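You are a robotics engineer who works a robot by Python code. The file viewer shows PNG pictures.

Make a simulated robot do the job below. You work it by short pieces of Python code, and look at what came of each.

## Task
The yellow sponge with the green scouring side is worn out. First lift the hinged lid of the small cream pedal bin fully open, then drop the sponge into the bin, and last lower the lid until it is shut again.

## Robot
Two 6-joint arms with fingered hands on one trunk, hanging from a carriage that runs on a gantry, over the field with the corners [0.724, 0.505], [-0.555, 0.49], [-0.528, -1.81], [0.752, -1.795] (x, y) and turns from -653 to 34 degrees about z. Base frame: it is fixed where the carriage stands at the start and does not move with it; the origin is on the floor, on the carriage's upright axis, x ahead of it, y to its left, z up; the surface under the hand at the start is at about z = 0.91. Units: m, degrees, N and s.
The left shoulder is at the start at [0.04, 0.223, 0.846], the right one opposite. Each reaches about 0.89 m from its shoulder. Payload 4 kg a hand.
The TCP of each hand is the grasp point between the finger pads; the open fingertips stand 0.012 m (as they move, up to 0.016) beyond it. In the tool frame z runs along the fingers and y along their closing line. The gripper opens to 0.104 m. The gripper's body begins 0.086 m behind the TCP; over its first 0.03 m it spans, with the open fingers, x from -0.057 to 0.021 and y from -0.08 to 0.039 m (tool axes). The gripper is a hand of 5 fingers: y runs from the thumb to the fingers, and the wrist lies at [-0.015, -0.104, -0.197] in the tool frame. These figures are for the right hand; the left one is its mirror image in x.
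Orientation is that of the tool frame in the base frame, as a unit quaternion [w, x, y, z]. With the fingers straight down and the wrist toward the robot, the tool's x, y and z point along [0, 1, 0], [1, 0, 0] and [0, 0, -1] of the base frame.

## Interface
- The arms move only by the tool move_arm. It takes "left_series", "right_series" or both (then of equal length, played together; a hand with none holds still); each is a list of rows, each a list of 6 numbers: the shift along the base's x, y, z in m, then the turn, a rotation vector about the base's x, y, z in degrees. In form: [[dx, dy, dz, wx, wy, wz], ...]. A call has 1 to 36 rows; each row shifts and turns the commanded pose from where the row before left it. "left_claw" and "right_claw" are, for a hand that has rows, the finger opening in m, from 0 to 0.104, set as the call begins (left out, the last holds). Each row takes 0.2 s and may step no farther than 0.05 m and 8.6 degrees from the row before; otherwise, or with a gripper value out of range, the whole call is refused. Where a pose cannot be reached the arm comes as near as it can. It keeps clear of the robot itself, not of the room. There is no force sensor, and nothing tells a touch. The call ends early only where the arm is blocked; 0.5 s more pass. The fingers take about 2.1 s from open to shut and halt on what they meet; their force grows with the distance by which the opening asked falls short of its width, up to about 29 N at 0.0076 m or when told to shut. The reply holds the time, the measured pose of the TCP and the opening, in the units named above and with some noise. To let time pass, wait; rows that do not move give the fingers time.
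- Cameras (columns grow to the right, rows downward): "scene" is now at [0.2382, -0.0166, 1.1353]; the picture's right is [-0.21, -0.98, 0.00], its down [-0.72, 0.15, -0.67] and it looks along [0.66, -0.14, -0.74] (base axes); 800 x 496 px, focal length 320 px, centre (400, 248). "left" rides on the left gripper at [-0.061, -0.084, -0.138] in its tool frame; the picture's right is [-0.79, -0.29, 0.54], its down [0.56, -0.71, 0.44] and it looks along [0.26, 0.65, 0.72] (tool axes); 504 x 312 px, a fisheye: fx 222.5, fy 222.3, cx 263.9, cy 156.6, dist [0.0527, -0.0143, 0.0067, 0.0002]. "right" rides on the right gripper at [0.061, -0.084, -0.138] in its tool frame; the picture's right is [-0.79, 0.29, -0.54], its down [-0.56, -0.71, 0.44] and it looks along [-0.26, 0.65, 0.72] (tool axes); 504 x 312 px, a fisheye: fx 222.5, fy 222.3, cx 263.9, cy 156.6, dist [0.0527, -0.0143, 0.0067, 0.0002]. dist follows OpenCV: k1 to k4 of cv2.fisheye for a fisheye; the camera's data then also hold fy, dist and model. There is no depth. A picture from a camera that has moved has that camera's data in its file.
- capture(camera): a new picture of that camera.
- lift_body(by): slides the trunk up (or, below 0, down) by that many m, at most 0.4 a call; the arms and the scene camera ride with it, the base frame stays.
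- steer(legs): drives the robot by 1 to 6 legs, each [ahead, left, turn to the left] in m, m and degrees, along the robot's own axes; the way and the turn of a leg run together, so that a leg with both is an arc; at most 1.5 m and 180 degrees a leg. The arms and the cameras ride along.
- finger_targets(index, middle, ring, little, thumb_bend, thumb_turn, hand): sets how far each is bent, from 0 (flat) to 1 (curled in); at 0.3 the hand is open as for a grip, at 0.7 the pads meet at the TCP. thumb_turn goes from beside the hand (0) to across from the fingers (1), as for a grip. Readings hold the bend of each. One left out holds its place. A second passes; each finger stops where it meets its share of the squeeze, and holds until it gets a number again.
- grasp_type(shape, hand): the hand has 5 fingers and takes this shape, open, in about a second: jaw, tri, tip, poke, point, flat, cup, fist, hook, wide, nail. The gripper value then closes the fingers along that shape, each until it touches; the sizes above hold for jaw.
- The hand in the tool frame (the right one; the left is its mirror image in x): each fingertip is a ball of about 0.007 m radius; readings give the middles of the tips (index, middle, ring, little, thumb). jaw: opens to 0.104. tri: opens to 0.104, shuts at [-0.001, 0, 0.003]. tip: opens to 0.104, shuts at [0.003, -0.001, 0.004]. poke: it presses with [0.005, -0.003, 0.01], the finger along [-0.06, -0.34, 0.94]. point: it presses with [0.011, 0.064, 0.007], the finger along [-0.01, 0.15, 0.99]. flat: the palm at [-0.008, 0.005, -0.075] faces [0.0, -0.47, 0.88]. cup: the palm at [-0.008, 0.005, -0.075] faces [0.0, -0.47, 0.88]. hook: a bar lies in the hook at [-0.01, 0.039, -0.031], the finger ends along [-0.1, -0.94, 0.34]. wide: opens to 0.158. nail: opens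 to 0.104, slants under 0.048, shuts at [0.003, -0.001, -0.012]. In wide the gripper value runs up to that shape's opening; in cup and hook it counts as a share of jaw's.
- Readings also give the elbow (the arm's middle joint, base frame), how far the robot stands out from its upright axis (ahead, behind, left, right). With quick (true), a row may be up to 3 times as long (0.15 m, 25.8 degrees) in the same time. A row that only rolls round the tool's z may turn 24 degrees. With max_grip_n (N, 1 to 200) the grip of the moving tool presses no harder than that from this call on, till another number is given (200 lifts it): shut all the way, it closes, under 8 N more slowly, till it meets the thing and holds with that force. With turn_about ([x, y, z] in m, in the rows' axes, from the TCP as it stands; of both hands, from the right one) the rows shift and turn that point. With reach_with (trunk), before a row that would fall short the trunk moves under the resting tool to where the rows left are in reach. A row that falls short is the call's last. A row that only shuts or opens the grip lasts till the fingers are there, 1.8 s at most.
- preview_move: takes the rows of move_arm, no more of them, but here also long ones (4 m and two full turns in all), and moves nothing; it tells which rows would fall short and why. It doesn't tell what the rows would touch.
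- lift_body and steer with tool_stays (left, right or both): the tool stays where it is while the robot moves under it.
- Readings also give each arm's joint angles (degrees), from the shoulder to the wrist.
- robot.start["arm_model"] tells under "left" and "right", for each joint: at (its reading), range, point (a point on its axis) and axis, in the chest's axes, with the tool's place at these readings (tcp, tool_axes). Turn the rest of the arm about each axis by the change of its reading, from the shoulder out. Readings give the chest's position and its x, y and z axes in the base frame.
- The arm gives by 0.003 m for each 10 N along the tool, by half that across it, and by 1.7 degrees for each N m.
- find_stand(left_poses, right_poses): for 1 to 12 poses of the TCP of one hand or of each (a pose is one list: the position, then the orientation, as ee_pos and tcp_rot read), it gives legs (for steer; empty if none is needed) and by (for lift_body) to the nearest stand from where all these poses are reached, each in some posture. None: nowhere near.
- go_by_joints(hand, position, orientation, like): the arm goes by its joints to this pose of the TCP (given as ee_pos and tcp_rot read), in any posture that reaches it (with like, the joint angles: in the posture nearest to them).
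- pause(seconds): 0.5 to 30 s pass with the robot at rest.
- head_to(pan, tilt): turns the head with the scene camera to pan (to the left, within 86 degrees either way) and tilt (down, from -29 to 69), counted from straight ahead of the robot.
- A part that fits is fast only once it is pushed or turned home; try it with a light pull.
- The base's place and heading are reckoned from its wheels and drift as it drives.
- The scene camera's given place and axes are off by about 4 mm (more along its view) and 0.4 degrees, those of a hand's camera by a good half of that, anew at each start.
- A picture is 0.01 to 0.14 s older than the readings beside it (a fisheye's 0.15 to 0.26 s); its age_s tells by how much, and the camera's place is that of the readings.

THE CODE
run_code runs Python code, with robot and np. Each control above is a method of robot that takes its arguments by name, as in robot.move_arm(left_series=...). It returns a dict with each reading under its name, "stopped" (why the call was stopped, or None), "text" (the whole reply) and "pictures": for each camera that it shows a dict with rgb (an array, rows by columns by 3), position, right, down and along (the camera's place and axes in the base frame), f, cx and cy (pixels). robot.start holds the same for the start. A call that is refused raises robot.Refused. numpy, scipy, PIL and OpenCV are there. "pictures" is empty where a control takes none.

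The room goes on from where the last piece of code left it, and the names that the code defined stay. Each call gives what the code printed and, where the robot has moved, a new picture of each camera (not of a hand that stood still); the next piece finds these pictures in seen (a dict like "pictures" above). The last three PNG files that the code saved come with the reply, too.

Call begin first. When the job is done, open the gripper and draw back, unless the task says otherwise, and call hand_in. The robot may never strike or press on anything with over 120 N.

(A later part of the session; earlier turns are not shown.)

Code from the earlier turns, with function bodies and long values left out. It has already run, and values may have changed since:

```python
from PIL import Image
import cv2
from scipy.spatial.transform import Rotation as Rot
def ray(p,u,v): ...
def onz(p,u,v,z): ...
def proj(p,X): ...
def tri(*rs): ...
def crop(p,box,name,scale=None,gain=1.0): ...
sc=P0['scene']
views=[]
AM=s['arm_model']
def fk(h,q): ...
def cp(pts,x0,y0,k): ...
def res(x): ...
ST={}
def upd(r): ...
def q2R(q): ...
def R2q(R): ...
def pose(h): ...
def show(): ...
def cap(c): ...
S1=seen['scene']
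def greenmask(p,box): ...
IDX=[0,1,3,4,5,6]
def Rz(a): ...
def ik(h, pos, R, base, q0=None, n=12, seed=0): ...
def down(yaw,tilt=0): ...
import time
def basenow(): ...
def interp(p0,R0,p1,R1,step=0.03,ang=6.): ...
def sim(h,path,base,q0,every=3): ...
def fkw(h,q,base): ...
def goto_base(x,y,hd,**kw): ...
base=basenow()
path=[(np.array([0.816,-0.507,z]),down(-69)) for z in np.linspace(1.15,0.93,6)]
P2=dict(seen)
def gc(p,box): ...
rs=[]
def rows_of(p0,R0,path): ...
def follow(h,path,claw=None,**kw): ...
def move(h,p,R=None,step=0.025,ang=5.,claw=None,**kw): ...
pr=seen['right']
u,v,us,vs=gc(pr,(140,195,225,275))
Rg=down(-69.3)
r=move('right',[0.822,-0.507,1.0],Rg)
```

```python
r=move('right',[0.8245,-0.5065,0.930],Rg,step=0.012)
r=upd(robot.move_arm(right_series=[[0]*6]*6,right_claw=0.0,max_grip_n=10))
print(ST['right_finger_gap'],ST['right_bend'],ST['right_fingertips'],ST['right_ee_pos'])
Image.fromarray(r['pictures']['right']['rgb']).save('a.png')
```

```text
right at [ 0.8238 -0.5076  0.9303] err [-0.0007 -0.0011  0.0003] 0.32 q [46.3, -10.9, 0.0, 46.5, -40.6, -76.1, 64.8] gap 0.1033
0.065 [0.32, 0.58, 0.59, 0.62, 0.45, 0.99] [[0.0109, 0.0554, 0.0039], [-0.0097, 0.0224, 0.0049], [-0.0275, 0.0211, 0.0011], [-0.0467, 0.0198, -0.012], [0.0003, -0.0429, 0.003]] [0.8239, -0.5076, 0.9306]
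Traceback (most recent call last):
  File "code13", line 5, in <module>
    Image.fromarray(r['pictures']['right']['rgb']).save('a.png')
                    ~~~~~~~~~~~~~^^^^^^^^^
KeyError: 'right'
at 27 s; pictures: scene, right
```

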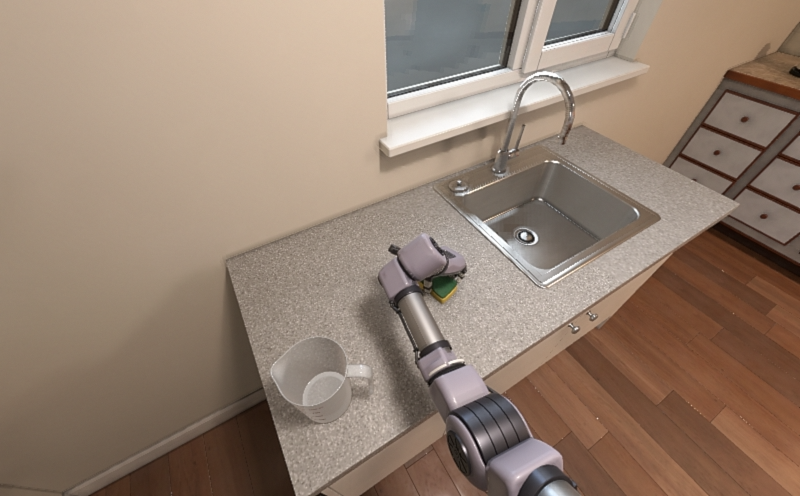

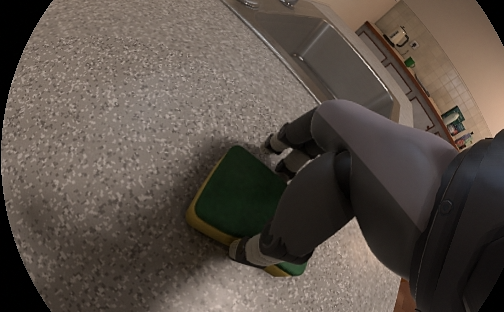

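```python
r=upd(robot.move_arm(right_series=[[0]*6]*4,right_claw=0.095))
print(ST['right_finger_gap'],ST['right_bend'],ST['right_fingertips'],ST['right_ee_pos'])
r=move('right',[0.8245,-0.5065,0.96],Rg,step=0.012)
pr=cap('right'); crop(pr,(150,110,350,300),'a.png',gain=1.5)
u,v,us,vs=gc(pr,(140,130,320,300))
pts=np.array([onz(pr,a,b,0.944)[:2] for a,b in zip(us,vs)],np.float32); print(cv2.minAreaRect(pts))
ps=cap('scene'); crop(ps,(370,220,490,320),'b.png',gain=1.2)
```

```text
0.0943 [0.33, 0.33, 0.34, 0.34, 0.35, 0.98] [[0.0094, 0.0531, 0.0049], [-0.0108, 0.0552, 0.0039], [-0.0313, 0.054, 0.0003], [-0.0537, 0.0516, -0.0165], [-0.0004, -0.0552, 0.003]] [0.8238, -0.5076, 0.9304]
right at [ 0.8249 -0.5054  0.96  ] err [0.0004 0.0011 0.    ] 0.08 q [47.4, -11.4, 0.0, 50.1, -40.4, -80.2, 62.5] gap 0.0943
((0.8182126879692078, -0.5005452632904053), (0.0894346684217453, 0.05676383525133133), 16.454177856445312)
at 32 s; pictures: scene, right, a.png, b.png
```

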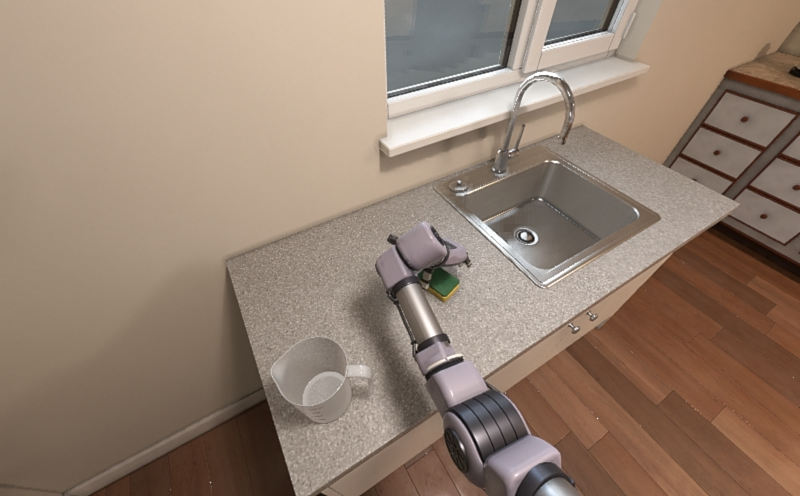

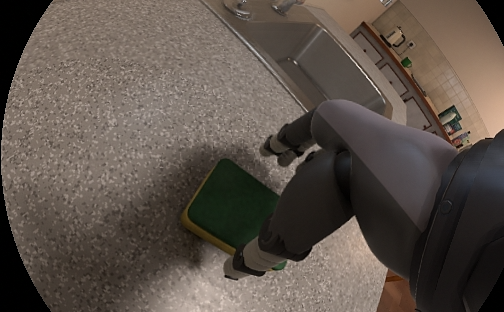

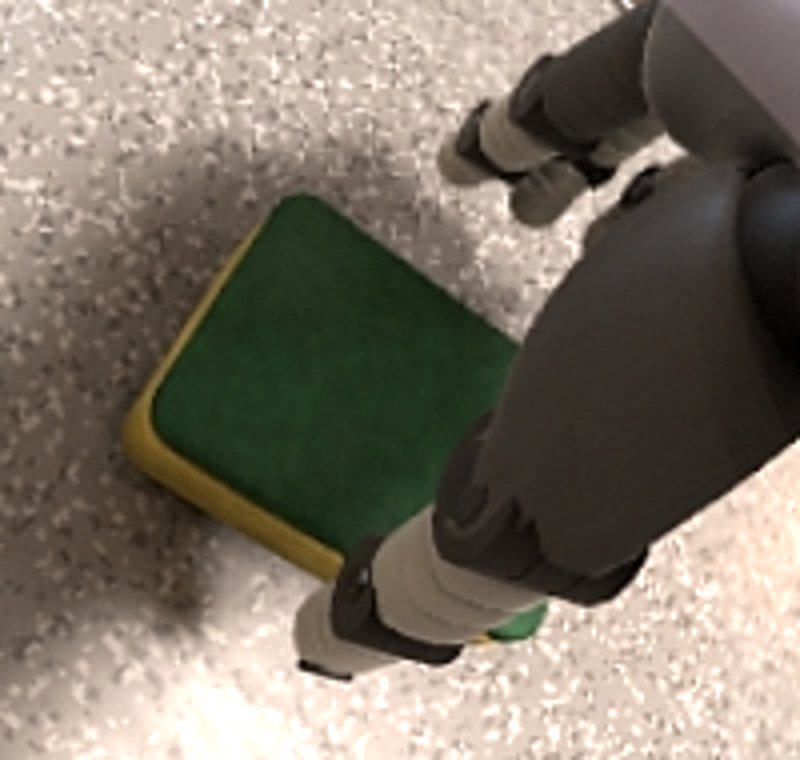

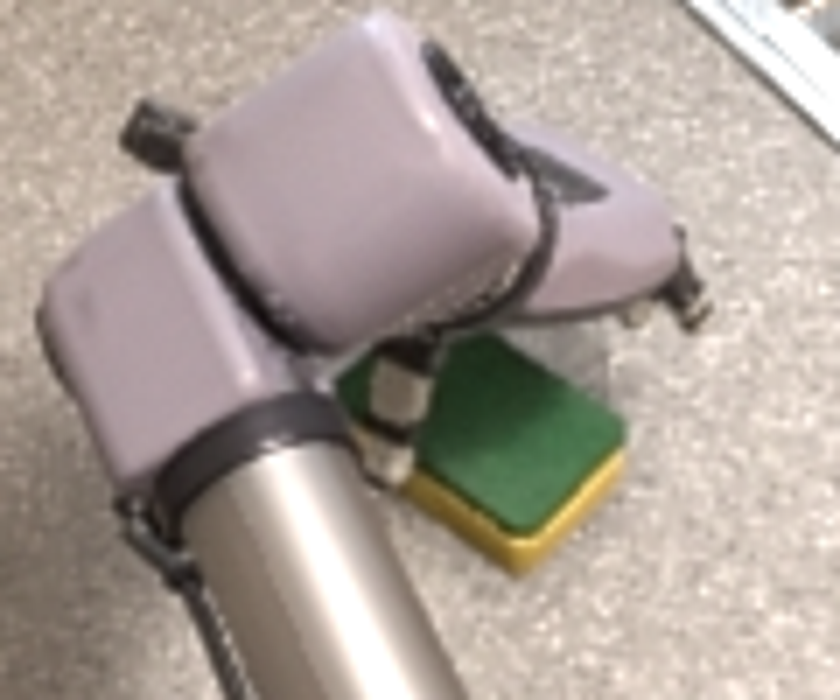

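```python
Rg=down(-73)
r=move('right',[0.8225,-0.4995,0.96],Rg,step=0.012,claw=0.09)
r=move('right',[0.8225,-0.4995,0.933],Rg,step=0.009)
r=upd(robot.move_arm(right_series=[[0]*6]*6,right_claw=0.0,max_grip_n=12))
print(ST['right_finger_gap'],ST['right_bend'],ST['right_fingertips'],ST['right_ee_pos'])
r=move('right',[0.8225,-0.4995,0.98],Rg,step=0.01)
print(ST['right_finger_gap'],ST['right_bend'],ST['right_fingertips'],ST['right_ee_pos'])
pr=cap('right'); crop(pr,(150,110,350,300),'a.png',gain=1.5)
ps=cap('scene'); crop(ps,(370,220,490,320),'b.png',gain=1.2)
```

```text
right at [ 0.8227 -0.5013  0.9591] err [ 0.0002 -0.0018 -0.0009] 0.52 q [47.8, -12.2, 0.0, 48.9, -41.8, -82.0, 66.7] gap 0.0922
right at [ 0.8224 -0.4961  0.9327] err [-0.0001  0.0034 -0.0003] 0.45 q [46.9, -12.2, 0.0, 45.5, -42.4, -78.7, 69.4] gap 0.0888
0.0455 [0.59, 0.59, 0.59, 0.63, 0.47, 0.99] [[0.0072, 0.0205, 0.0041], [-0.0098, 0.0201, 0.0041], [-0.0284, 0.0212, 0.001], [-0.0474, 0.0182, -0.0127], [0.0002, -0.0437, 0.0029]] [0.8223, -0.4964, 0.9342]
right at [ 0.8216 -0.5003  0.9782] err [-0.0009 -0.0008 -0.0018] 0.3 q [48.5, -12.5, 0.0, 51.2, -42.0, -84.2, 64.3] gap 0.0264
0.0264 [0.67, 0.7, 0.71, 0.72, 0.49, 0.98] [[0.0068, 0.0069, 0.0046], [-0.0105, 0.0031, 0.0057], [-0.0253, 0.0035, 0.0021], [-0.0437, 0.0009, -0.0124], [0.0012, -0.0458, 0.0034]] [0.8216, -0.5003, 0.9782]
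at 38 s; pictures: scene, right, a.png, b.png
```

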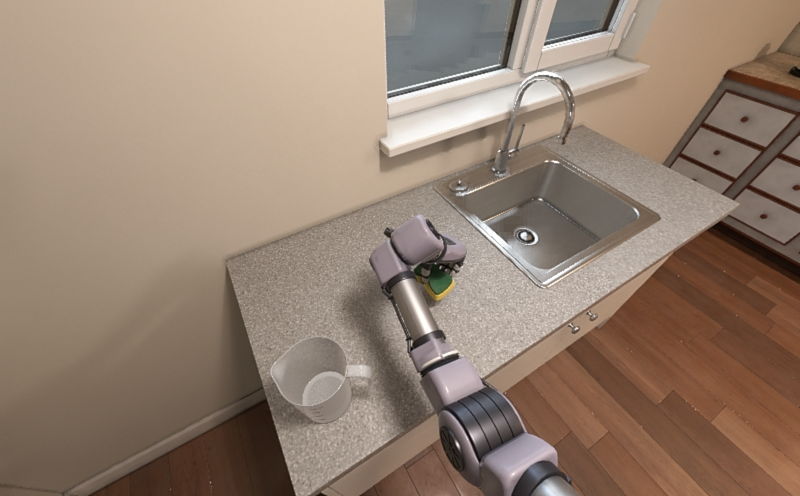

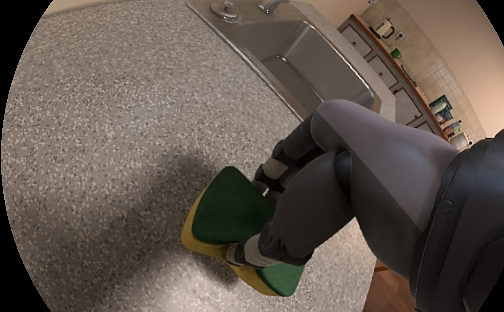

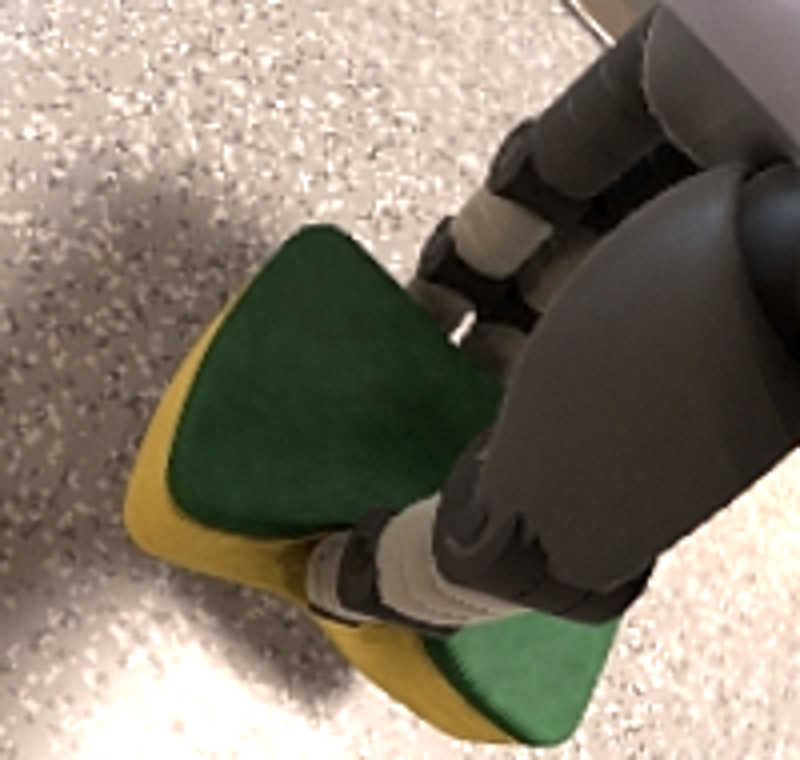

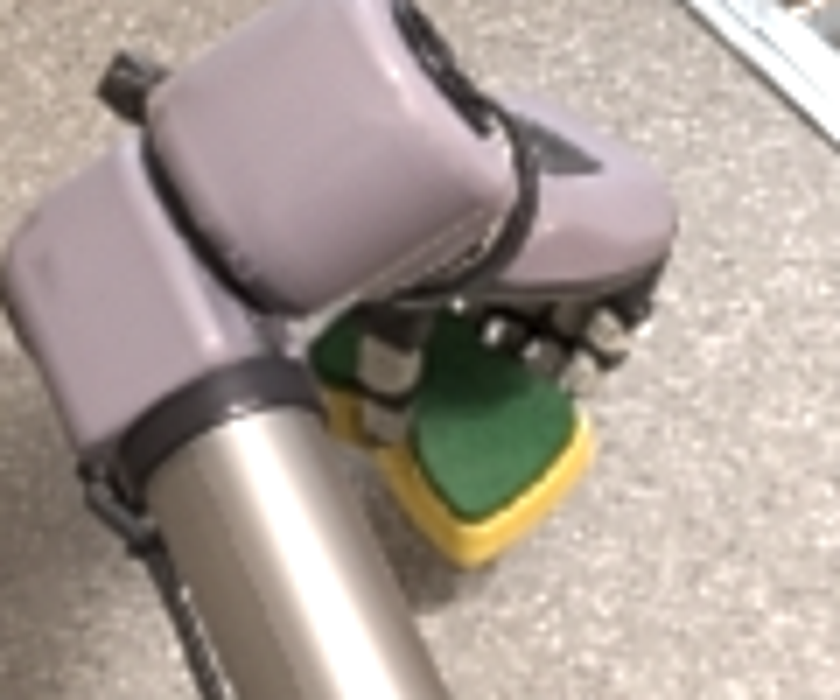

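```python
for i in range(3):
    r=upd(robot.pause(seconds=3))
    pr=cap('right'); u,v,us,vs=gc(pr,(140,130,320,312))
    print(ST['right_finger_gap'],ST['right_bend'],round(u,1),round(v,1),len(us))
crop(pr,(150,110,350,310),'a.png',gain=1.5)
```

```text
0.0068 [0.71, 0.71, 0.71, 0.72, 0.57, 0.99] 248.6 241.9 1676
0.0068 [0.71, 0.71, 0.71, 0.72, 0.57, 0.99] 251.2 244.1 1571
0.0068 [0.71, 0.71, 0.71, 0.72, 0.57, 0.99] 250.5 243.6 1596
at 47 s; pictures: scene, right, a.png
```

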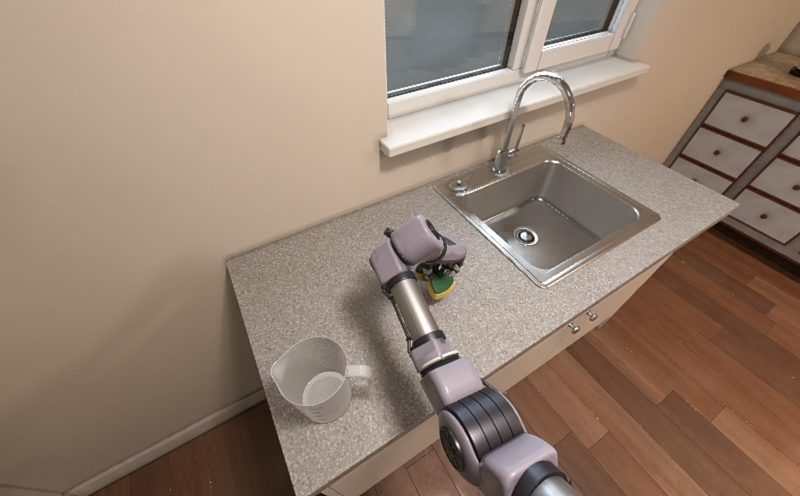

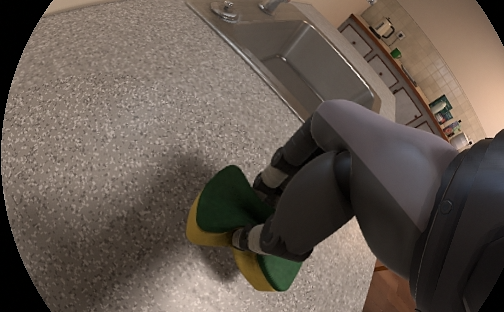

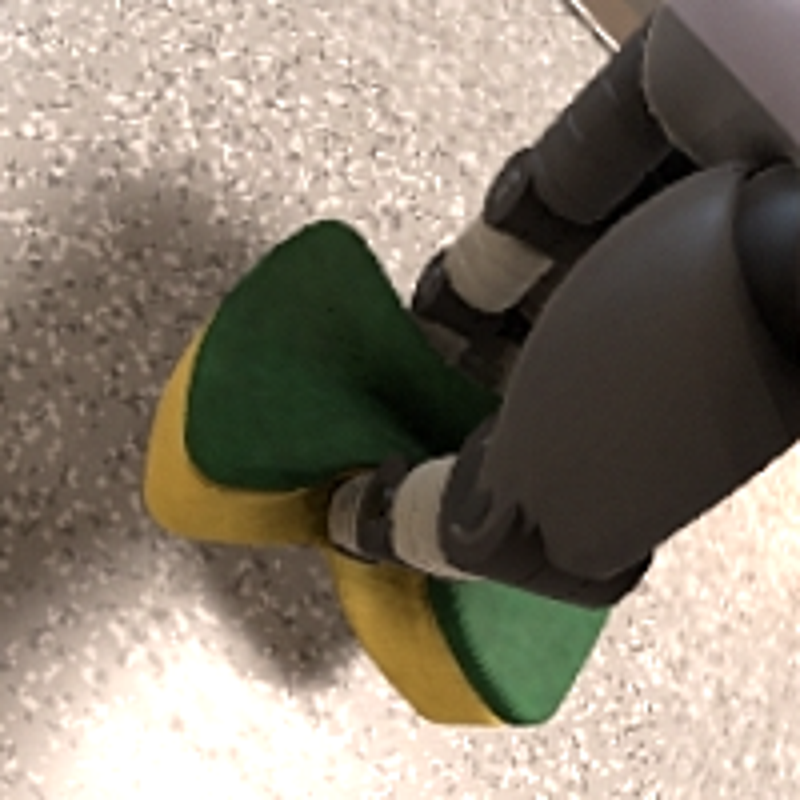

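```python
r=move('right',[0.80,-0.50,1.20],Rg,step=0.02)
r=upd(robot.grasp_type(shape='hook',hand='left'))
print(ST['left_bend'],ST['left_fingertips'],ST['left_finger_gap'])
upd(robot.head_to(pan=25,tilt=-5))
pl=cap('left'); Image.fromarray(pl['rgb']).resize((1008,624)).save('a.png')
```

```text
right at [ 0.7998 -0.4993  1.2006] err [-0.0002  0.0007  0.0006] 0.3 q [64.6, -13.4, 0.0, 63.5, -42.5, -107.4, 48.1] gap 0.0068
[0.56, 0.49, 0.56, 0.64, 0.74, 0.13] [[-0.0086, 0.0349, -0.0153], [0.01, 0.04, -0.008], [0.0296, 0.0317, -0.0153], [0.0484, 0.0236, -0.0292], [-0.0491, 0.0486, -0.0416]] 0.04
at 53 s; pictures: scene, right, left, a.png
```

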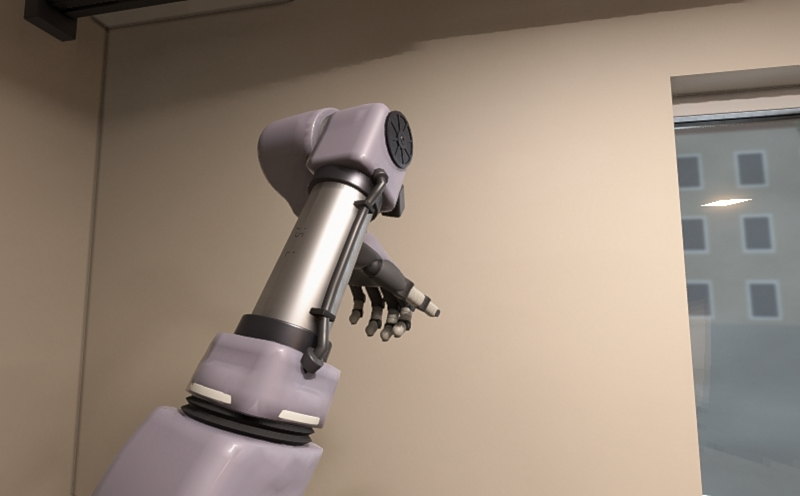

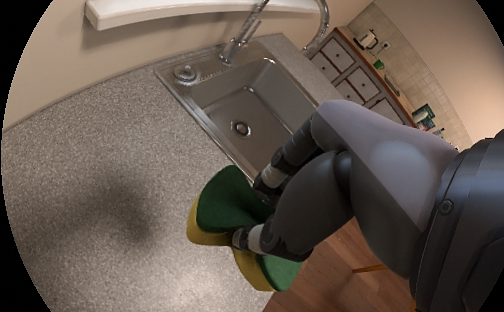

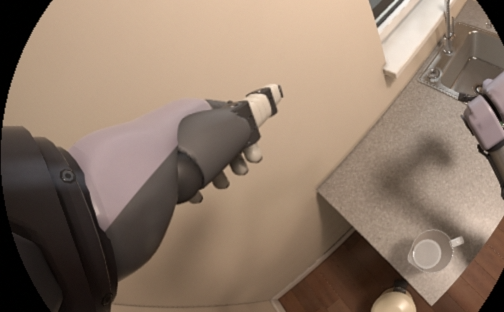

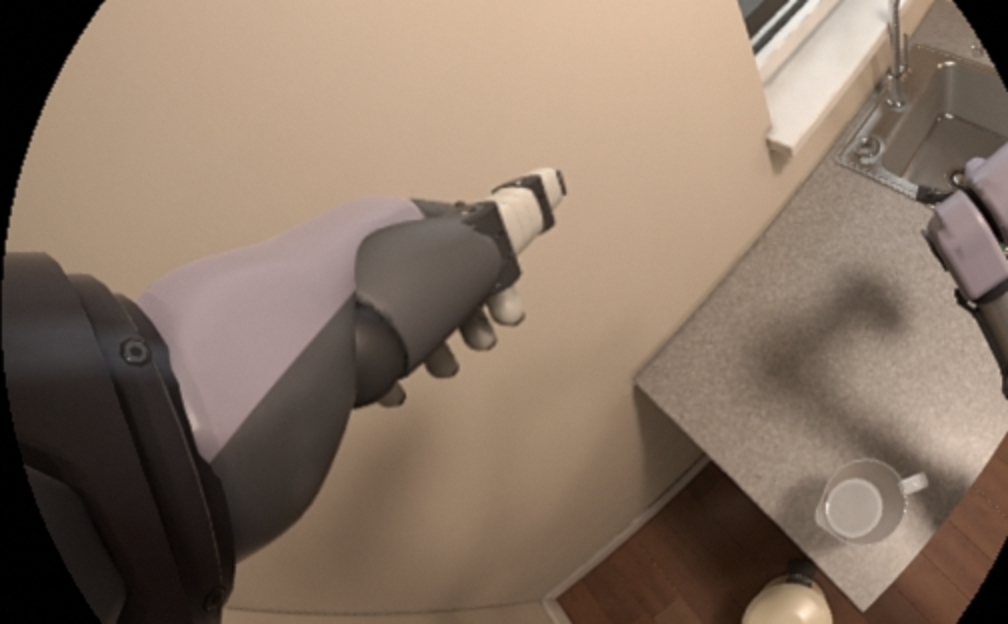

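```python
C=np.array([0.577,0.146]); UA=-55.5; ZS=0.342
def frame():
    u=np.array([np.cos(np.radians(UA)),np.sin(np.radians(UA)),0]); a=np.array([-u[1],u[0],0]); H=np.r_[C,ZS]-0.132*u
    return u,a,H
def lidpt(phi,r,n,lat=0):
    u,a,H=frame(); c,s_=np.cos(np.radians(phi)),np.sin(np.radians(phi)); Z=np.array([0,0,1.])
    return H+r*(c*u+s_*Z)+n*(c*Z-s_*u)+lat*a
TIP=np.array([0.01,0.034,-0.015])
def hookpose(phi,r=0.268,n=-0.01,tilt=15,lat=0.0,yaw=None):
    R=down(UA if yaw is None else yaw,tilt); return lidpt(phi,r,n,lat)-R@TIP,R
def dbox(P,lo,hi): 
    return np.linalg.norm(np.maximum(np.maximum(lo-P,P-hi),0),axis=1)
def armclear(h,q,pts,phi=None):
    ax5=np.cross(pts[6]-pts[5],pts[5]-pts[4])
    # forearm end = wrist point less its side offset
    f=pts[4]; 
    segs=[(pts[1],pts[3],.065),(pts[3],pts[4],.065),(pts[4],pts[5],.07),(pts[5],pts[6],.055)]
    dc=9;dl=9
    for A,B,rr in segs:
        P=A+np.linspace(0,1,8)[:,None]*(B-A)
        dc=min(dc,dbox(P,np.array([.575,-2,0]),np.array([1.2,-.042,.915])).min()-rr)
        if phi is not None:
            c0=lidpt(phi,.132,.02); nn=lidpt(phi,.132,1.02)-c0; d=P-c0; hh=d@nn; rad=np.linalg.norm(d-np.outer(hh,nn),axis=1)
            dl=min(dl,(np.hypot(np.maximum(rad-.13,0),np.maximum(np.abs(hh)-.02,0))-rr).min())
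    return dc,dl
def margin(h,q):
    rg=np.array(AM[h]['range'])[IDX]; rg[2,0]=25; x=q[IDX]; return np.minimum(x-rg[:,0],rg[:,1]-x).min()
phis=[0,25,50,75,95,112]
out=[]
for hd in [-45,-30,-15,0]:
  for sx,sy in [(0.15,0.15),(0.15,0.3),(0.15,0.45),(0.25,0.2),(0.25,0.35),(0.25,0.5),(0.05,0.3)]:
    for cz in [0.9,1.0,1.1]:
        c=np.array([sx,sy,0])-Rz(hd)@np.array([.04,.223,0]); base=(c[0],c[1],hd,cz)
        q=np.array([20,0,0,60,0,-50,30.]); ok=True; m=99;dc=9;dl=9
        for ph in phis:
            p,R=hookpose(ph,tilt=15-ph*0.2)
            q,e,pts=ik('left',p,R,base,q0=q)[0]
            if e>2e-3: ok=False;break
            a_,b_=armclear('left',q,pts,ph); dc=min(dc,a_);dl=min(dl,b_); m=min(m,margin('left',q))
        if ok: out.append((round(m),round(dc,3),round(dl,3),np.round(base,3)))
for o in sorted(out,key=lambda t:-t[0])[:30]: print(o)
```

```text
at 53 s; pictures: none, as the robot has not moved
```

```python
for base in [(0.13,0.1,-20,0.95),(0.13,0.2,-45,0.95),(0.13,0.0,0,0.95)]:
    print(base)
    for ph in [0,50,100]:
        p,R=hookpose(ph,tilt=15-ph*0.2)
        for q,e,pts in ik('left',p,R,base,n=14): print('  ',ph,p,q.round(0),pts[3].round(2),pts[5].round(2),np.round(armclear('left',q,pts,ph),3))
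```

```text
(0.13, 0.1, -20, 0.95)
   0 [0.625  0.0585 0.3263] [  13.    1.    0.   65. -164.   61.  139.] [0.35 0.27 0.62] [0.61 0.11 0.54] [0.079 0.056]
   0 [0.625  0.0585 0.3263] [ 13. -13.   0.  68.  -1. -63. -34.] [0.31 0.19 0.63] [0.61 0.11 0.54] [0.078 0.056]
   50 [0.576  0.1298 0.5289] [  -0.   19.    0.  115. -145.   84.  155.] [0.31 0.39 0.62] [0.54 0.21 0.73] [0.174 0.075]
   50 [0.576  0.1298 0.5289] [ -0. -11.   0. 124.   8. -97. -35.] [0.25 0.22 0.61] [0.54 0.21 0.73] [0.174 0.075]
(0.13, 0.2, -45, 0.95)
   0 [0.625  0.0585 0.3263] [   5.   14.    0.   74. -159.   59.  163.] [0.42 0.35 0.62] [0.61 0.11 0.54] [0.078 0.056]
   0 [0.625  0.0585 0.3263] [  5.  -2.   0.  79.   3. -63. -11.] [0.35 0.28 0.61] [0.61 0.11 0.54] [0.078 0.056]
   50 [0.576  0.1298 0.5289] [-13.   4.   0. 133.   8. -89.  -6.] [0.3  0.38 0.61] [0.54 0.21 0.73] [0.174 0.075]
   50 [0.576  0.1298 0.5289] [ -12.   42.    0.  124. -145.   72. -168.] [0.46 0.51 0.69] [0.54 0.21 0.73] [0.174 0.075]
(0.13, 0.0, 0, 0.95)
   0 [0.625  0.0585 0.3263] [ 21. -19.   0.  56.  -1. -63. -51.] [0.31 0.11 0.66] [0.61 0.11 0.54] [0.076 0.056]
   50 [0.576  0.1298 0.5289] [   9.    8.    0.  103. -146.   92.  132.] [0.26 0.27 0.62] [0.54 0.21 0.73] [0.174 0.075]
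   50 [0.576  0.1298 0.5289] [   9.  -16.    0.  113.   10. -103.  -52.] [0.25 0.13 0.63] [0.54 0.21 0.73] [0.174 0.075]
at 53 s; pictures: none, as the robot has not moved
```

```python
out=[]
t0=time.time()
for hd in [-45,-25,-5]:
  for sx,sy in [(0.05,0.15),(0.05,0.35),(0.2,0.1),(0.2,0.25),(0.2,0.4),(0.33,0.2),(0.33,0.35)]:
    for cz,dz in [(1.0,0),(1.08,0),(0.95,0.3),(0.85,0.4)]:
      for k in [0.2,0.45]:
        c=np.array([sx,sy,0])-Rz(hd)@np.array([.04,.223,0])
        q=np.array([20,0,0,60,0,-50,-30.]); ok=True; m=99;dc=9;dl=9
        for ph in [0,40,75,112]:
            base=(c[0],c[1],hd,cz+dz*np.sin(np.radians(ph)))
            p,R=hookpose(ph,tilt=15-ph*k)
            q,e,pts=ik('left',p,R,base,q0=q)[0]
            if e>2e-3: ok=False;break
            a_,b_=armclear('left',q,pts,ph); dc=min(dc,a_);dl=min(dl,b_); m=min(m,margin('left',q))
        if ok: out.append((round(m),round(dc,3),round(dl,3),np.round(base[:3],3),cz,dz,k))
for o in sorted(out,key=lambda t:-t[0])[:45]: print(o)
print(time.time()-t0)
```

```text
(25, np.float64(0.078), np.float64(0.056), array([  0.014,   0.271, -45.   ]), 0.85, 0.4, 0.2)
(21, np.float64(0.078), np.float64(0.056), array([  0.07 ,   0.065, -25.   ]), 0.95, 0.3, 0.2)
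(21, np.float64(0.078), np.float64(0.056), array([  0.07 ,   0.065, -25.   ]), 0.85, 0.4, 0.2)
(21, np.float64(0.071), np.float64(0.056), array([ 0.141, -0.119, -5.   ]), 0.95, 0.3, 0.2)
(20, np.float64(0.078), np.float64(0.056), array([  0.07 ,  -0.085, -25.   ]), 0.95, 0.3, 0.2)
(20, np.float64(0.071), np.float64(0.056), array([ 0.141, -0.119, -5.   ]), 0.85, 0.4, 0.2)
(18, np.float64(0.078), np.float64(0.056), array([  0.07 ,  -0.085, -25.   ]), 0.85, 0.4, 0.2)
(16, np.float64(0.078), np.float64(0.056), array([ -0.08 ,  -0.035, -25.   ]), 0.85, 0.4, 0.2)
(14, np.float64(0.078), np.float64(0.056), array([ -0.136,   0.021, -45.   ]), 0.85, 0.4, 0.2)
(12, np.float64(0.078), np.float64(0.056), array([  0.144,   0.221, -45.   ]), 0.95, 0.3, 0.2)
(12, np.float64(0.078), np.float64(0.056), array([  0.2  ,   0.015, -25.   ]), 0.95, 0.3, 0.2)
(12, np.float64(0.075), np.float64(0.056), array([-0.009, -0.069, -5.   ]), 0.85, 0.4, 0.2)
(11, np.float64(0.078), np.float64(0.056), array([  0.014,   0.271, -45.   ]), 0.95, 0.3, 0.2)
(11, np.float64(0.078), np.float64(0.056), array([  0.144,   0.221, -45.   ]), 0.85, 0.4, 0.2)
(10, np.float64(0.078), np.float64(0.056), array([  0.2  ,   0.015, -25.   ]), 0.85, 0.4, 0.2)
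(9, np.float64(0.078), np.float64(0.056), array([  0.07 ,   0.065, -25.   ]), 0.95, 0.3, 0.45)
(8, np.float64(0.078), np.float64(0.056), array([  0.07 ,   0.065, -25.   ]), 0.85, 0.4, 0.45)
(7, np.float64(0.078), np.float64(0.056), array([  0.07 ,   0.215, -25.   ]), 0.95, 0.3, 0.2)
(7, np.float64(0.078), np.float64(0.056), array([  0.07 ,   0.215, -25.   ]), 0.95, 0.3, 0.45)
(6, np.float64(0.078), np.float64(0.056), array([  0.07 ,   0.215, -25.   ]), 0.85, 0.4, 0.2)
(6, np.float64(0.078), np.float64(0.056), array([  0.07 ,   0.215, -25.   ]), 0.85, 0.4, 0.45)
(6, np.float64(0.078), np.float64(0.056), array([ 0.141,  0.031, -5.   ]), 1.0, 0, 0.45)
(4, np.float64(0.078), np.float64(0.056), array([ 0.141,  0.031, -5.   ]), 0.95, 0.3, 0.2)
(4, np.float64(0.078), np.float64(0.056), array([ 0.141,  0.031, -5.   ]), 0.95, 0.3, 0.45)
(3, np.float64(0.078), np.float64(0.056), array([  0.2  ,   0.015, -25.   ]), 0.95, 0.3, 0.45)
(3, np.float64(0.07), np.float64(0.056), array([ 0.271, -0.019, -5.   ]), 0.95, 0.3, 0.2)
(3, np.float64(0.07), np.float64(0.056), array([ 0.271, -0.019, -5.   ]), 0.95, 0.3, 0.45)
(2, np.float64(0.078), np.float64(0.056), array([  0.2  ,   0.165, -25.   ]), 0.95, 0.3, 0.2)
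(2, np.float64(0.078), np.float64(0.056), array([  0.2  ,   0.165, -25.   ]), 0.95, 0.3, 0.45)
(1, np.float64(0.078), np.float64(0.056), array([  0.2  ,   0.015, -25.   ]), 0.85, 0.4, 0.45)
(0, np.float64(0.078), np.float64(0.056), array([  0.144,   0.221, -45.   ]), 1.08, 0, 0.45)
22.49123787879944
at 53 s; pictures: none, as the robot has not moved
```

```python
print('chair leg',onz(views[1],760,385,0))
upd(robot.head_to(pan=0,tilt=50))
goto_base(-0.08,0.03,-15)
show()
base=basenow()
# right park
Rb=Rz(base[2]); o=np.array([base[0],base[1],base[3]])
pp=o+Rb@np.array([0.36,-0.30,-0.55]); Rp=down(base[2]-30,-15)
path=interp(*pose('right'),pp,Rp)
_=sim('right',path,base,ST['right_joint angles'])
pl_=o+Rb@np.array([0.45,0.2,-0.5]); Rl=down(-50,0)
print(pl_); print([x[0].round(0) for x in ik('left',pl_,Rl,base,q0=[20,0,0,70,0,-70,-30])])
```

```text
chair leg [-0.6581 -1.586   0.    ]
[-0.0753, 0.0249, -14.7]
clock 56.7
left_ee_pos [0.5428, 0.0966, 1.6013]
left_tcp_rot [-0.001, 0.792, 0.611, -0.001]
left_joint angles [124.8, -4.1, 0.0, 27.5, -0.2, -115.4, 4.0]
left_elbow [0.2673, 0.1422, 1.5362]
left_finger_gap 0.0402
right_ee_pos [0.5069, -0.3745, 1.2]
right_tcp_rot [0.001, 0.988, 0.152, -0.001]
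right_joint angles [64.7, -13.4, 0.0, 63.2, -42.5, -107.3, 48.3]
right_elbow [0.2326, -0.2022, 1.2009]
right_finger_gap 0.0068
robot x, y, heading [-0.0753, 0.0249, -14.7]
chest position [-0.0771, 0.0265, 1.3174]
trunk travel left (down, up) [-0.65, 0.15]
stands out [0.707, 0.094, 0.288, 0.292]
0 [ 0.49  -0.373  1.176] [  59.  -14.    0.   71.  -44. -107.   45.] 0.0 elb [ 0.217 -0.195  1.169] wr [ 0.44  -0.277  1.371]
3 [ 0.438 -0.37   1.104] [  42.  -16.    0.   89.  -47. -101.   38.] 0.0 elb [ 0.163 -0.169  1.09 ] wr [ 0.376 -0.271  1.294]
6 [ 0.386 -0.367  1.032] [ 25. -18.   0. 102. -47. -92.  33.] 0.0 elb [ 0.092 -0.141  1.033] wr [ 0.311 -0.266  1.217]
9 [ 0.334 -0.364  0.96 ] [  9. -18.   0. 110. -44. -79.  32.] 0.0 elb [ 0.009 -0.118  0.998] wr [ 0.247 -0.262  1.139]
12 [ 0.282 -0.36   0.888] [ -7. -15.   0. 112. -41. -64.  35.] 0.0 elb [-0.08  -0.109  0.984] wr [ 0.183 -0.26   1.061]
15 [ 0.23  -0.357  0.815] [-19. -10.   0. 108. -41. -47.  43.] 0.0 elb [-0.16  -0.118  0.988] wr [ 0.119 -0.259  0.983]
17 [ 0.195 -0.355  0.767] [-26.  -6.   0. 101. -47. -35.  55.] 0.0 elb [-0.202 -0.134  0.996] wr [ 0.076 -0.259  0.931]
[0.4089 0.1058 0.8174]
[array([ -1.,  -2.,   0., 109.,  19., -77., -35.])]
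at 57 s; pictures: scene, right, left
```

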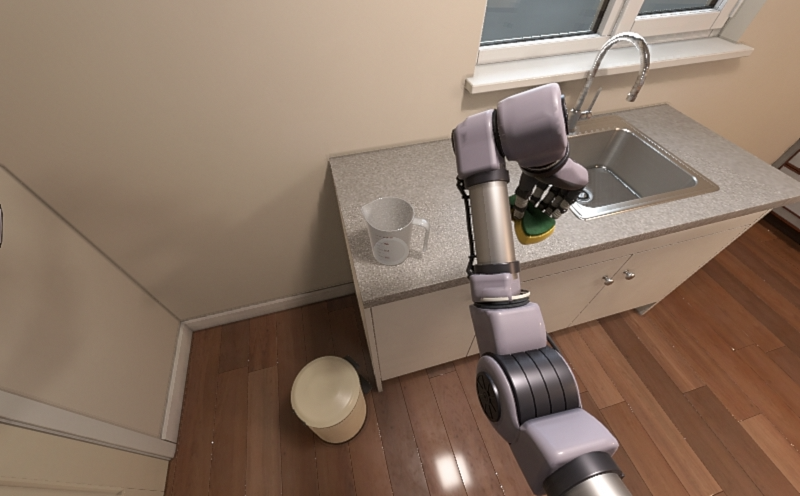

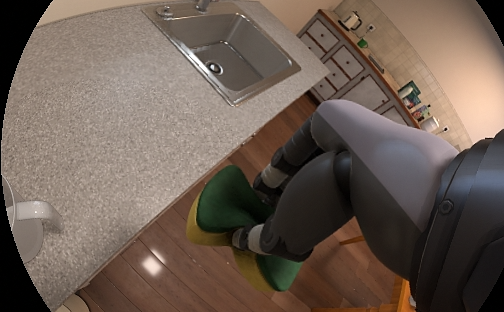

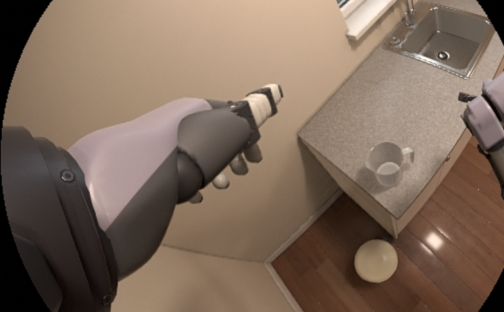

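```python
pp=o+Rb@np.array([0.40,-0.34,-0.55]); Rp=down(base[2]-5,0)
pm=o+Rb@np.array([0.55,-0.34,-0.30])
path=interp(*pose('right'),pm,Rp)+interp(pm,Rp,pp,Rp)
_=sim('right',path,base,ST['right_joint angles'],every=4)
r=follow('right',path)
pl_=np.array([0.38,0.25,0.85]); Rl=down(-45,0)
q=ik('left',pl_,Rl,base,q0=[20,0,0,70,0,-70,-30])[0][0]; print(q)
r=upd(robot.go_by_joints(hand='left',position=list(pl_),orientation=R2q(Rl),like=[float(v) for v in q]))
show()
```

```text
0 [ 0.492 -0.382  1.18 ] [  59.  -12.    0.   72.  -40. -106.   41.] 0.0 elb [ 0.218 -0.205  1.171] wr [ 0.437 -0.292  1.377]
4 [ 0.43  -0.412  1.099] [  41.   -4.    0.   97.  -21. -103.   19.] 0.0 elb [ 0.149 -0.238  1.076] wr [ 0.344 -0.351  1.296]
8 [ 0.369 -0.442  1.017] [ 23.  13.   0. 111.  10. -96.   8.] 0.0 elb [ 0.037 -0.316  1.02 ] wr [ 0.265 -0.421  1.215]
12 [ 0.311 -0.427  0.917] [  4.  14.   0. 115.   9. -82.  10.] 0.0 elb [-0.063 -0.297  0.988] wr [ 0.207 -0.406  1.115]
16 [ 0.253 -0.411  0.817] [-10.  13.   0. 111.   7. -64.  11.] 0.0 elb [-0.142 -0.269  0.982] wr [ 0.149 -0.39   1.015]
18 [ 0.224 -0.404  0.767] [-15.  12.   0. 106.   6. -54.  10.] 0.0 elb [-0.169 -0.255  0.985] wr [ 0.12  -0.383  0.965]
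right at [ 0.2242 -0.4022  0.7678] err [0.0007 0.0017 0.0004] 0.37 q [-15.2, 11.9, 0.0, 106.0, 5.0, -53.7, 10.4] gap 0.0068
[-17.443   33.5124   0.     121.1271  41.3049 -62.962  -15.0174]
clock 66.1
left_ee_pos [0.3803, 0.2504, 0.8499]
left_tcp_rot [0.0, 0.924, 0.382, 0.001]
left_joint angles [-17.6, 33.8, 0.0, 121.4, 41.4, -62.9, -14.9]
left_elbow [0.0123, 0.4311, 1.0359]
left_finger_gap 0.0399
right_ee_pos [0.2244, -0.4021, 0.768]
right_tcp_rot [0.004, 0.818, 0.575, 0.0]
right_joint angles [-15.2, 11.9, 0.0, 106.0, 5.0, -53.7, 10.4]
right_elbow [-0.1726, -0.254, 0.9852]
right_finger_gap 0.0068
robot x, y, heading [-0.0757, 0.0252, -14.7]
chest position [-0.0774, 0.0267, 1.3174]
trunk travel left (down, up) [-0.65, 0.15]
stands out [0.466, 0.094, 0.489, 0.403]
at 66 s; pictures: scene, right, left
```

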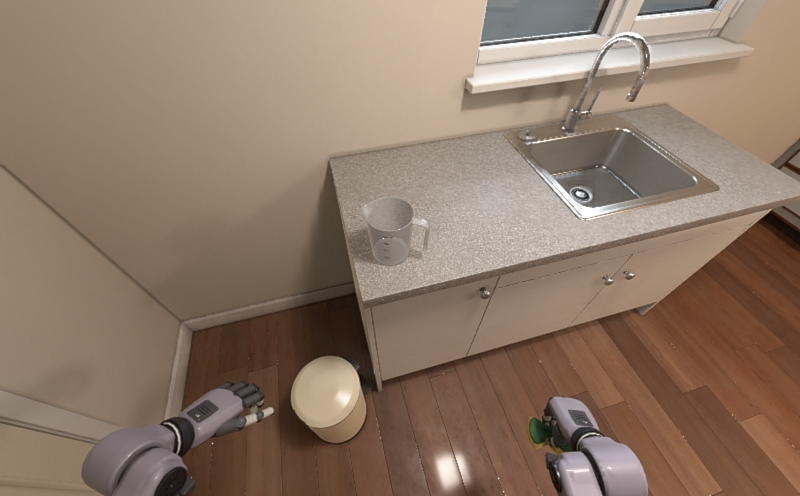

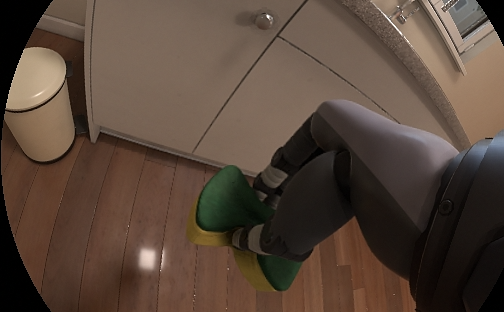

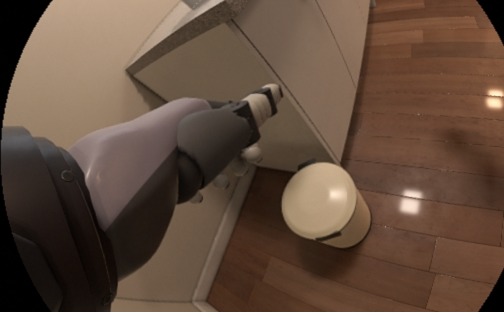

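```python
r=move('left',[0.38,0.22,0.90],down(-45,0))
goto_base(0.09,0.0,-20)
upd(robot.lift_body(by=-0.36))
upd(robot.head_to(pan=25,tilt=65))
show()
```

```text
left at [0.38   0.2199 0.8997] err [ 0.     -0.0001 -0.0003] 0.14 q [-13.4, 30.3, 0.0, 129.0, 38.2, -74.0, -10.3] gap 0.0399
[0.0891, 0.0006, -20.0]
clock 75.4
left_ee_pos [0.5617, 0.1512, 0.5396]
left_tcp_rot [0.0, 0.941, 0.338, 0.0]
left_joint angles [-13.4, 30.2, 0.0, 128.8, 38.2, -73.8, -10.5]
left_elbow [0.2242, 0.3745, 0.6639]
left_finger_gap 0.0399
right_ee_pos [0.349, -0.4537, 0.4072]
right_tcp_rot [0.003, 0.845, 0.535, 0.0]
right_joint angles [-15.2, 11.8, 0.0, 105.8, 4.9, -53.5, 10.4]
right_elbow [-0.0275, -0.2674, 0.6238]
right_finger_gap 0.0068
robot x, y, heading [0.0892, 0.0006, -20.1]
chest position [0.0891, 0.0015, 0.9578]
trunk travel left (down, up) [-0.29, 0.51]
stands out [0.474, 0.094, 0.47, 0.403]
at 75 s; pictures: scene, right, left
```

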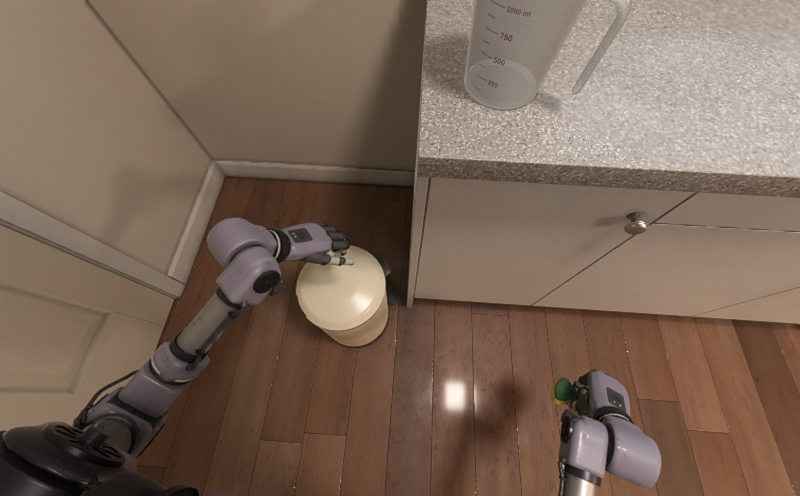

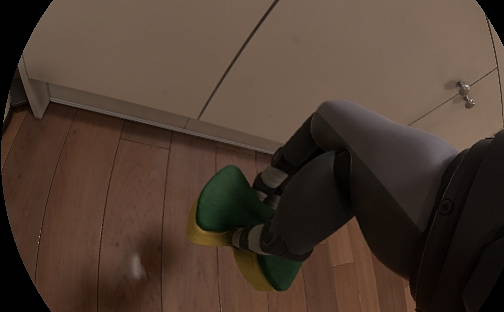

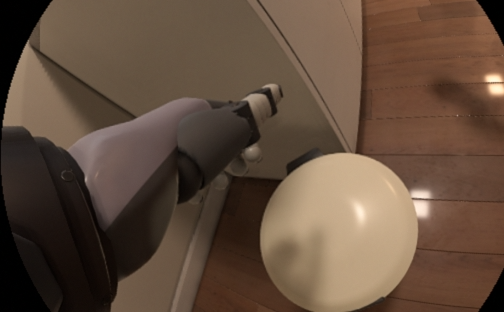

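```python
P3=dict(seen)
base=basenow()
for yaw,tilt,cam in [(10,-35,(0.30,-0.17,0.42)),(0,-35,(0.30,-0.17,0.42)),(10,-25,(0.32,-0.15,0.44)),(20,-30,(0.32,-0.15,0.42))]:
    R=down(yaw,tilt); p=np.array(cam)-R@np.array([0.061,-0.084,-0.138])
    pc=dict(P3['right']); pc.update(position=np.array(cam),right=R@np.array([-.79,.29,-.54]),down=R@np.array([-.56,-.71,.44]),along=R@np.array([-.26,.65,.72]))
    print(yaw,tilt,p,proj(pc,[0.659,0.025,0.342]),proj(pc,[0.5,0.25,0.6]))
    _=sim('right',interp(*pose('right'),p,R),base,ST['right_joint angles'],every=4)
crop(P3['left'],(240,120,440,312),'a.png',gain=1.5)
```

```text
10 -35 [ 0.4563 -0.2044  0.3551] [[161.7898  76.1456]] [[ 125.0248 -134.6487]]
0 [ 0.36  -0.429  0.402] [-16.   8.   0. 106.   5. -49.   5.] 0.0 elb [-0.028 -0.243  0.622] wr [ 0.245 -0.402  0.592]
4 [ 0.403 -0.329  0.381] [-19.  -4.   0. 103.  20. -33. -26.] 0.0 elb [-0.02  -0.17   0.623] wr [ 0.242 -0.33   0.537]
8 [ 0.446 -0.229  0.36 ] [-17.  -9.   0.  95.  59. -28. -74.] 0.0 elb [-0.001 -0.148  0.624] wr [ 0.256 -0.268  0.473]
9 [ 0.456 -0.204  0.355] [-16.  -9.   0.  92.  70. -29. -88.] 0.0 elb [ 0.007 -0.151  0.622] wr [ 0.263 -0.254  0.457]
0 -35 [ 0.448  -0.231   0.3551] [[126.7608  55.6847]] [[  87.1696 -171.0865]]
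0 [ 0.36  -0.429  0.401] [-16.   7.   0. 106.   4. -48.   6.] 0.0 elb [-0.028 -0.24   0.622] wr [ 0.244 -0.399  0.59 ]
4 [ 0.404 -0.33   0.378] [-20.  -6.   0. 101.  15. -27. -23.] 0.0 elb [-0.019 -0.157  0.625] wr [ 0.239 -0.317  0.529]
8 [ 0.448 -0.231  0.355] [-18.  -9.   0.  93.  70. -20. -85.] 0.0 elb [-0.005 -0.143  0.626] wr [ 0.249 -0.246  0.457]
10 -25 [ 0.463  -0.1867  0.3504] [[181.0824  58.9403]] [[ 127.0175 -168.3308]]
0 [ 0.36  -0.427  0.402] [-16.   7.   0. 106.   4. -50.   5.] 0.0 elb [-0.024 -0.241  0.621] wr [ 0.249 -0.4    0.593]
4 [ 0.406 -0.32   0.379] [-17.  -7.   0. 103.  12. -38. -23.] 0.0 elb [-0.002 -0.157  0.622] wr [ 0.259 -0.321  0.548]
8 [ 0.452 -0.213  0.356] [-16. -16.   0.  95.  34. -33. -59.] 0.0 elb [ 0.026 -0.113  0.631] wr [ 0.282 -0.249  0.498]
9 [ 0.463 -0.187  0.35 ] [-15. -17.   0.  92.  40. -33. -68.] 0.0 elb [ 0.034 -0.108  0.632] wr [ 0.29  -0.232  0.485]
20 -30 [ 0.4741 -0.1588  0.3425] [[208.8992  86.362 ]] [[ 168.3851 -128.3102]]
0 [ 0.36  -0.427  0.401] [-16.   8.   0. 106.   6. -50.   4.] 0.0 elb [-0.026 -0.243  0.621] wr [ 0.247 -0.402  0.593]
4 [ 0.406 -0.32   0.378] [-17.  -5.   0. 103.  19. -39. -27.] 0.0 elb [-0.007 -0.169  0.621] wr [ 0.256 -0.331  0.544]
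8 [ 0.451 -0.212  0.354] [-15. -12.   0.  94.  44. -36. -65.] 0.0 elb [ 0.022 -0.136  0.624] wr [ 0.282 -0.268  0.489]
10 [ 0.474 -0.159  0.342] [-11. -14.   0.  87.  57. -38. -84.] 0.0 elb [ 0.044 -0.134  0.624] wr [ 0.301 -0.238  0.461]
at 75 s; pictures: a.png
```

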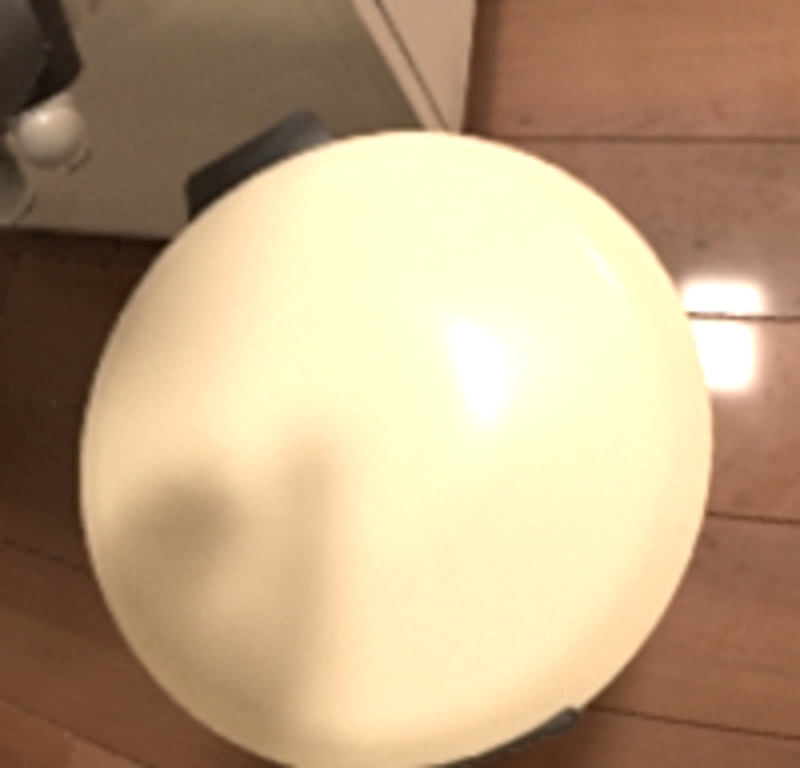

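```python
R=down(15,-35); p=np.array((0.34,-0.13,0.40))-R@np.array([0.061,-0.084,-0.138]); print(p)
_=sim('right',interp(*pose('right'),p,R),base,ST['right_joint angles'],every=4)
r=move('right',p,R,step=0.02,ang=3.5)
pr=cap('right'); Image.fromarray(np.clip(pr['rgb']*1.6,0,255).astype(np.uint8)).resize((1260,780),Image.BICUBIC).save('a.png')
```

```text
[ 0.4987 -0.1506  0.3351]
0 [ 0.361 -0.428  0.401] [-16.   8.   0. 105.   5. -50.   5.] 0.0 elb [-0.024 -0.243  0.621] wr [ 0.248 -0.402  0.592]
4 [ 0.411 -0.327  0.377] [-17.  -6.   0. 101.  15. -36. -22.] 0.0 elb [-0.003 -0.166  0.621] wr [ 0.259 -0.328  0.54 ]
8 [ 0.461 -0.226  0.353] [-14. -12.   0.  93.  43. -29. -62.] 0.0 elb [ 0.025 -0.134  0.625] wr [ 0.282 -0.262  0.482]
11 [ 0.499 -0.151  0.335] [ -9. -13.   0.  80.  72. -31. -96.] 0.0 elb [ 0.059 -0.14   0.622] wr [ 0.311 -0.217  0.437]
right at [ 0.4482 -0.2498  0.3587] err [-0.0505 -0.0992  0.0236] 17.0 q [-15.5, -11.2, 0.0, 95.5, 36.3, -29.8, -52.8] gap 0.0068
at 78 s; pictures: scene, right, a.png
```

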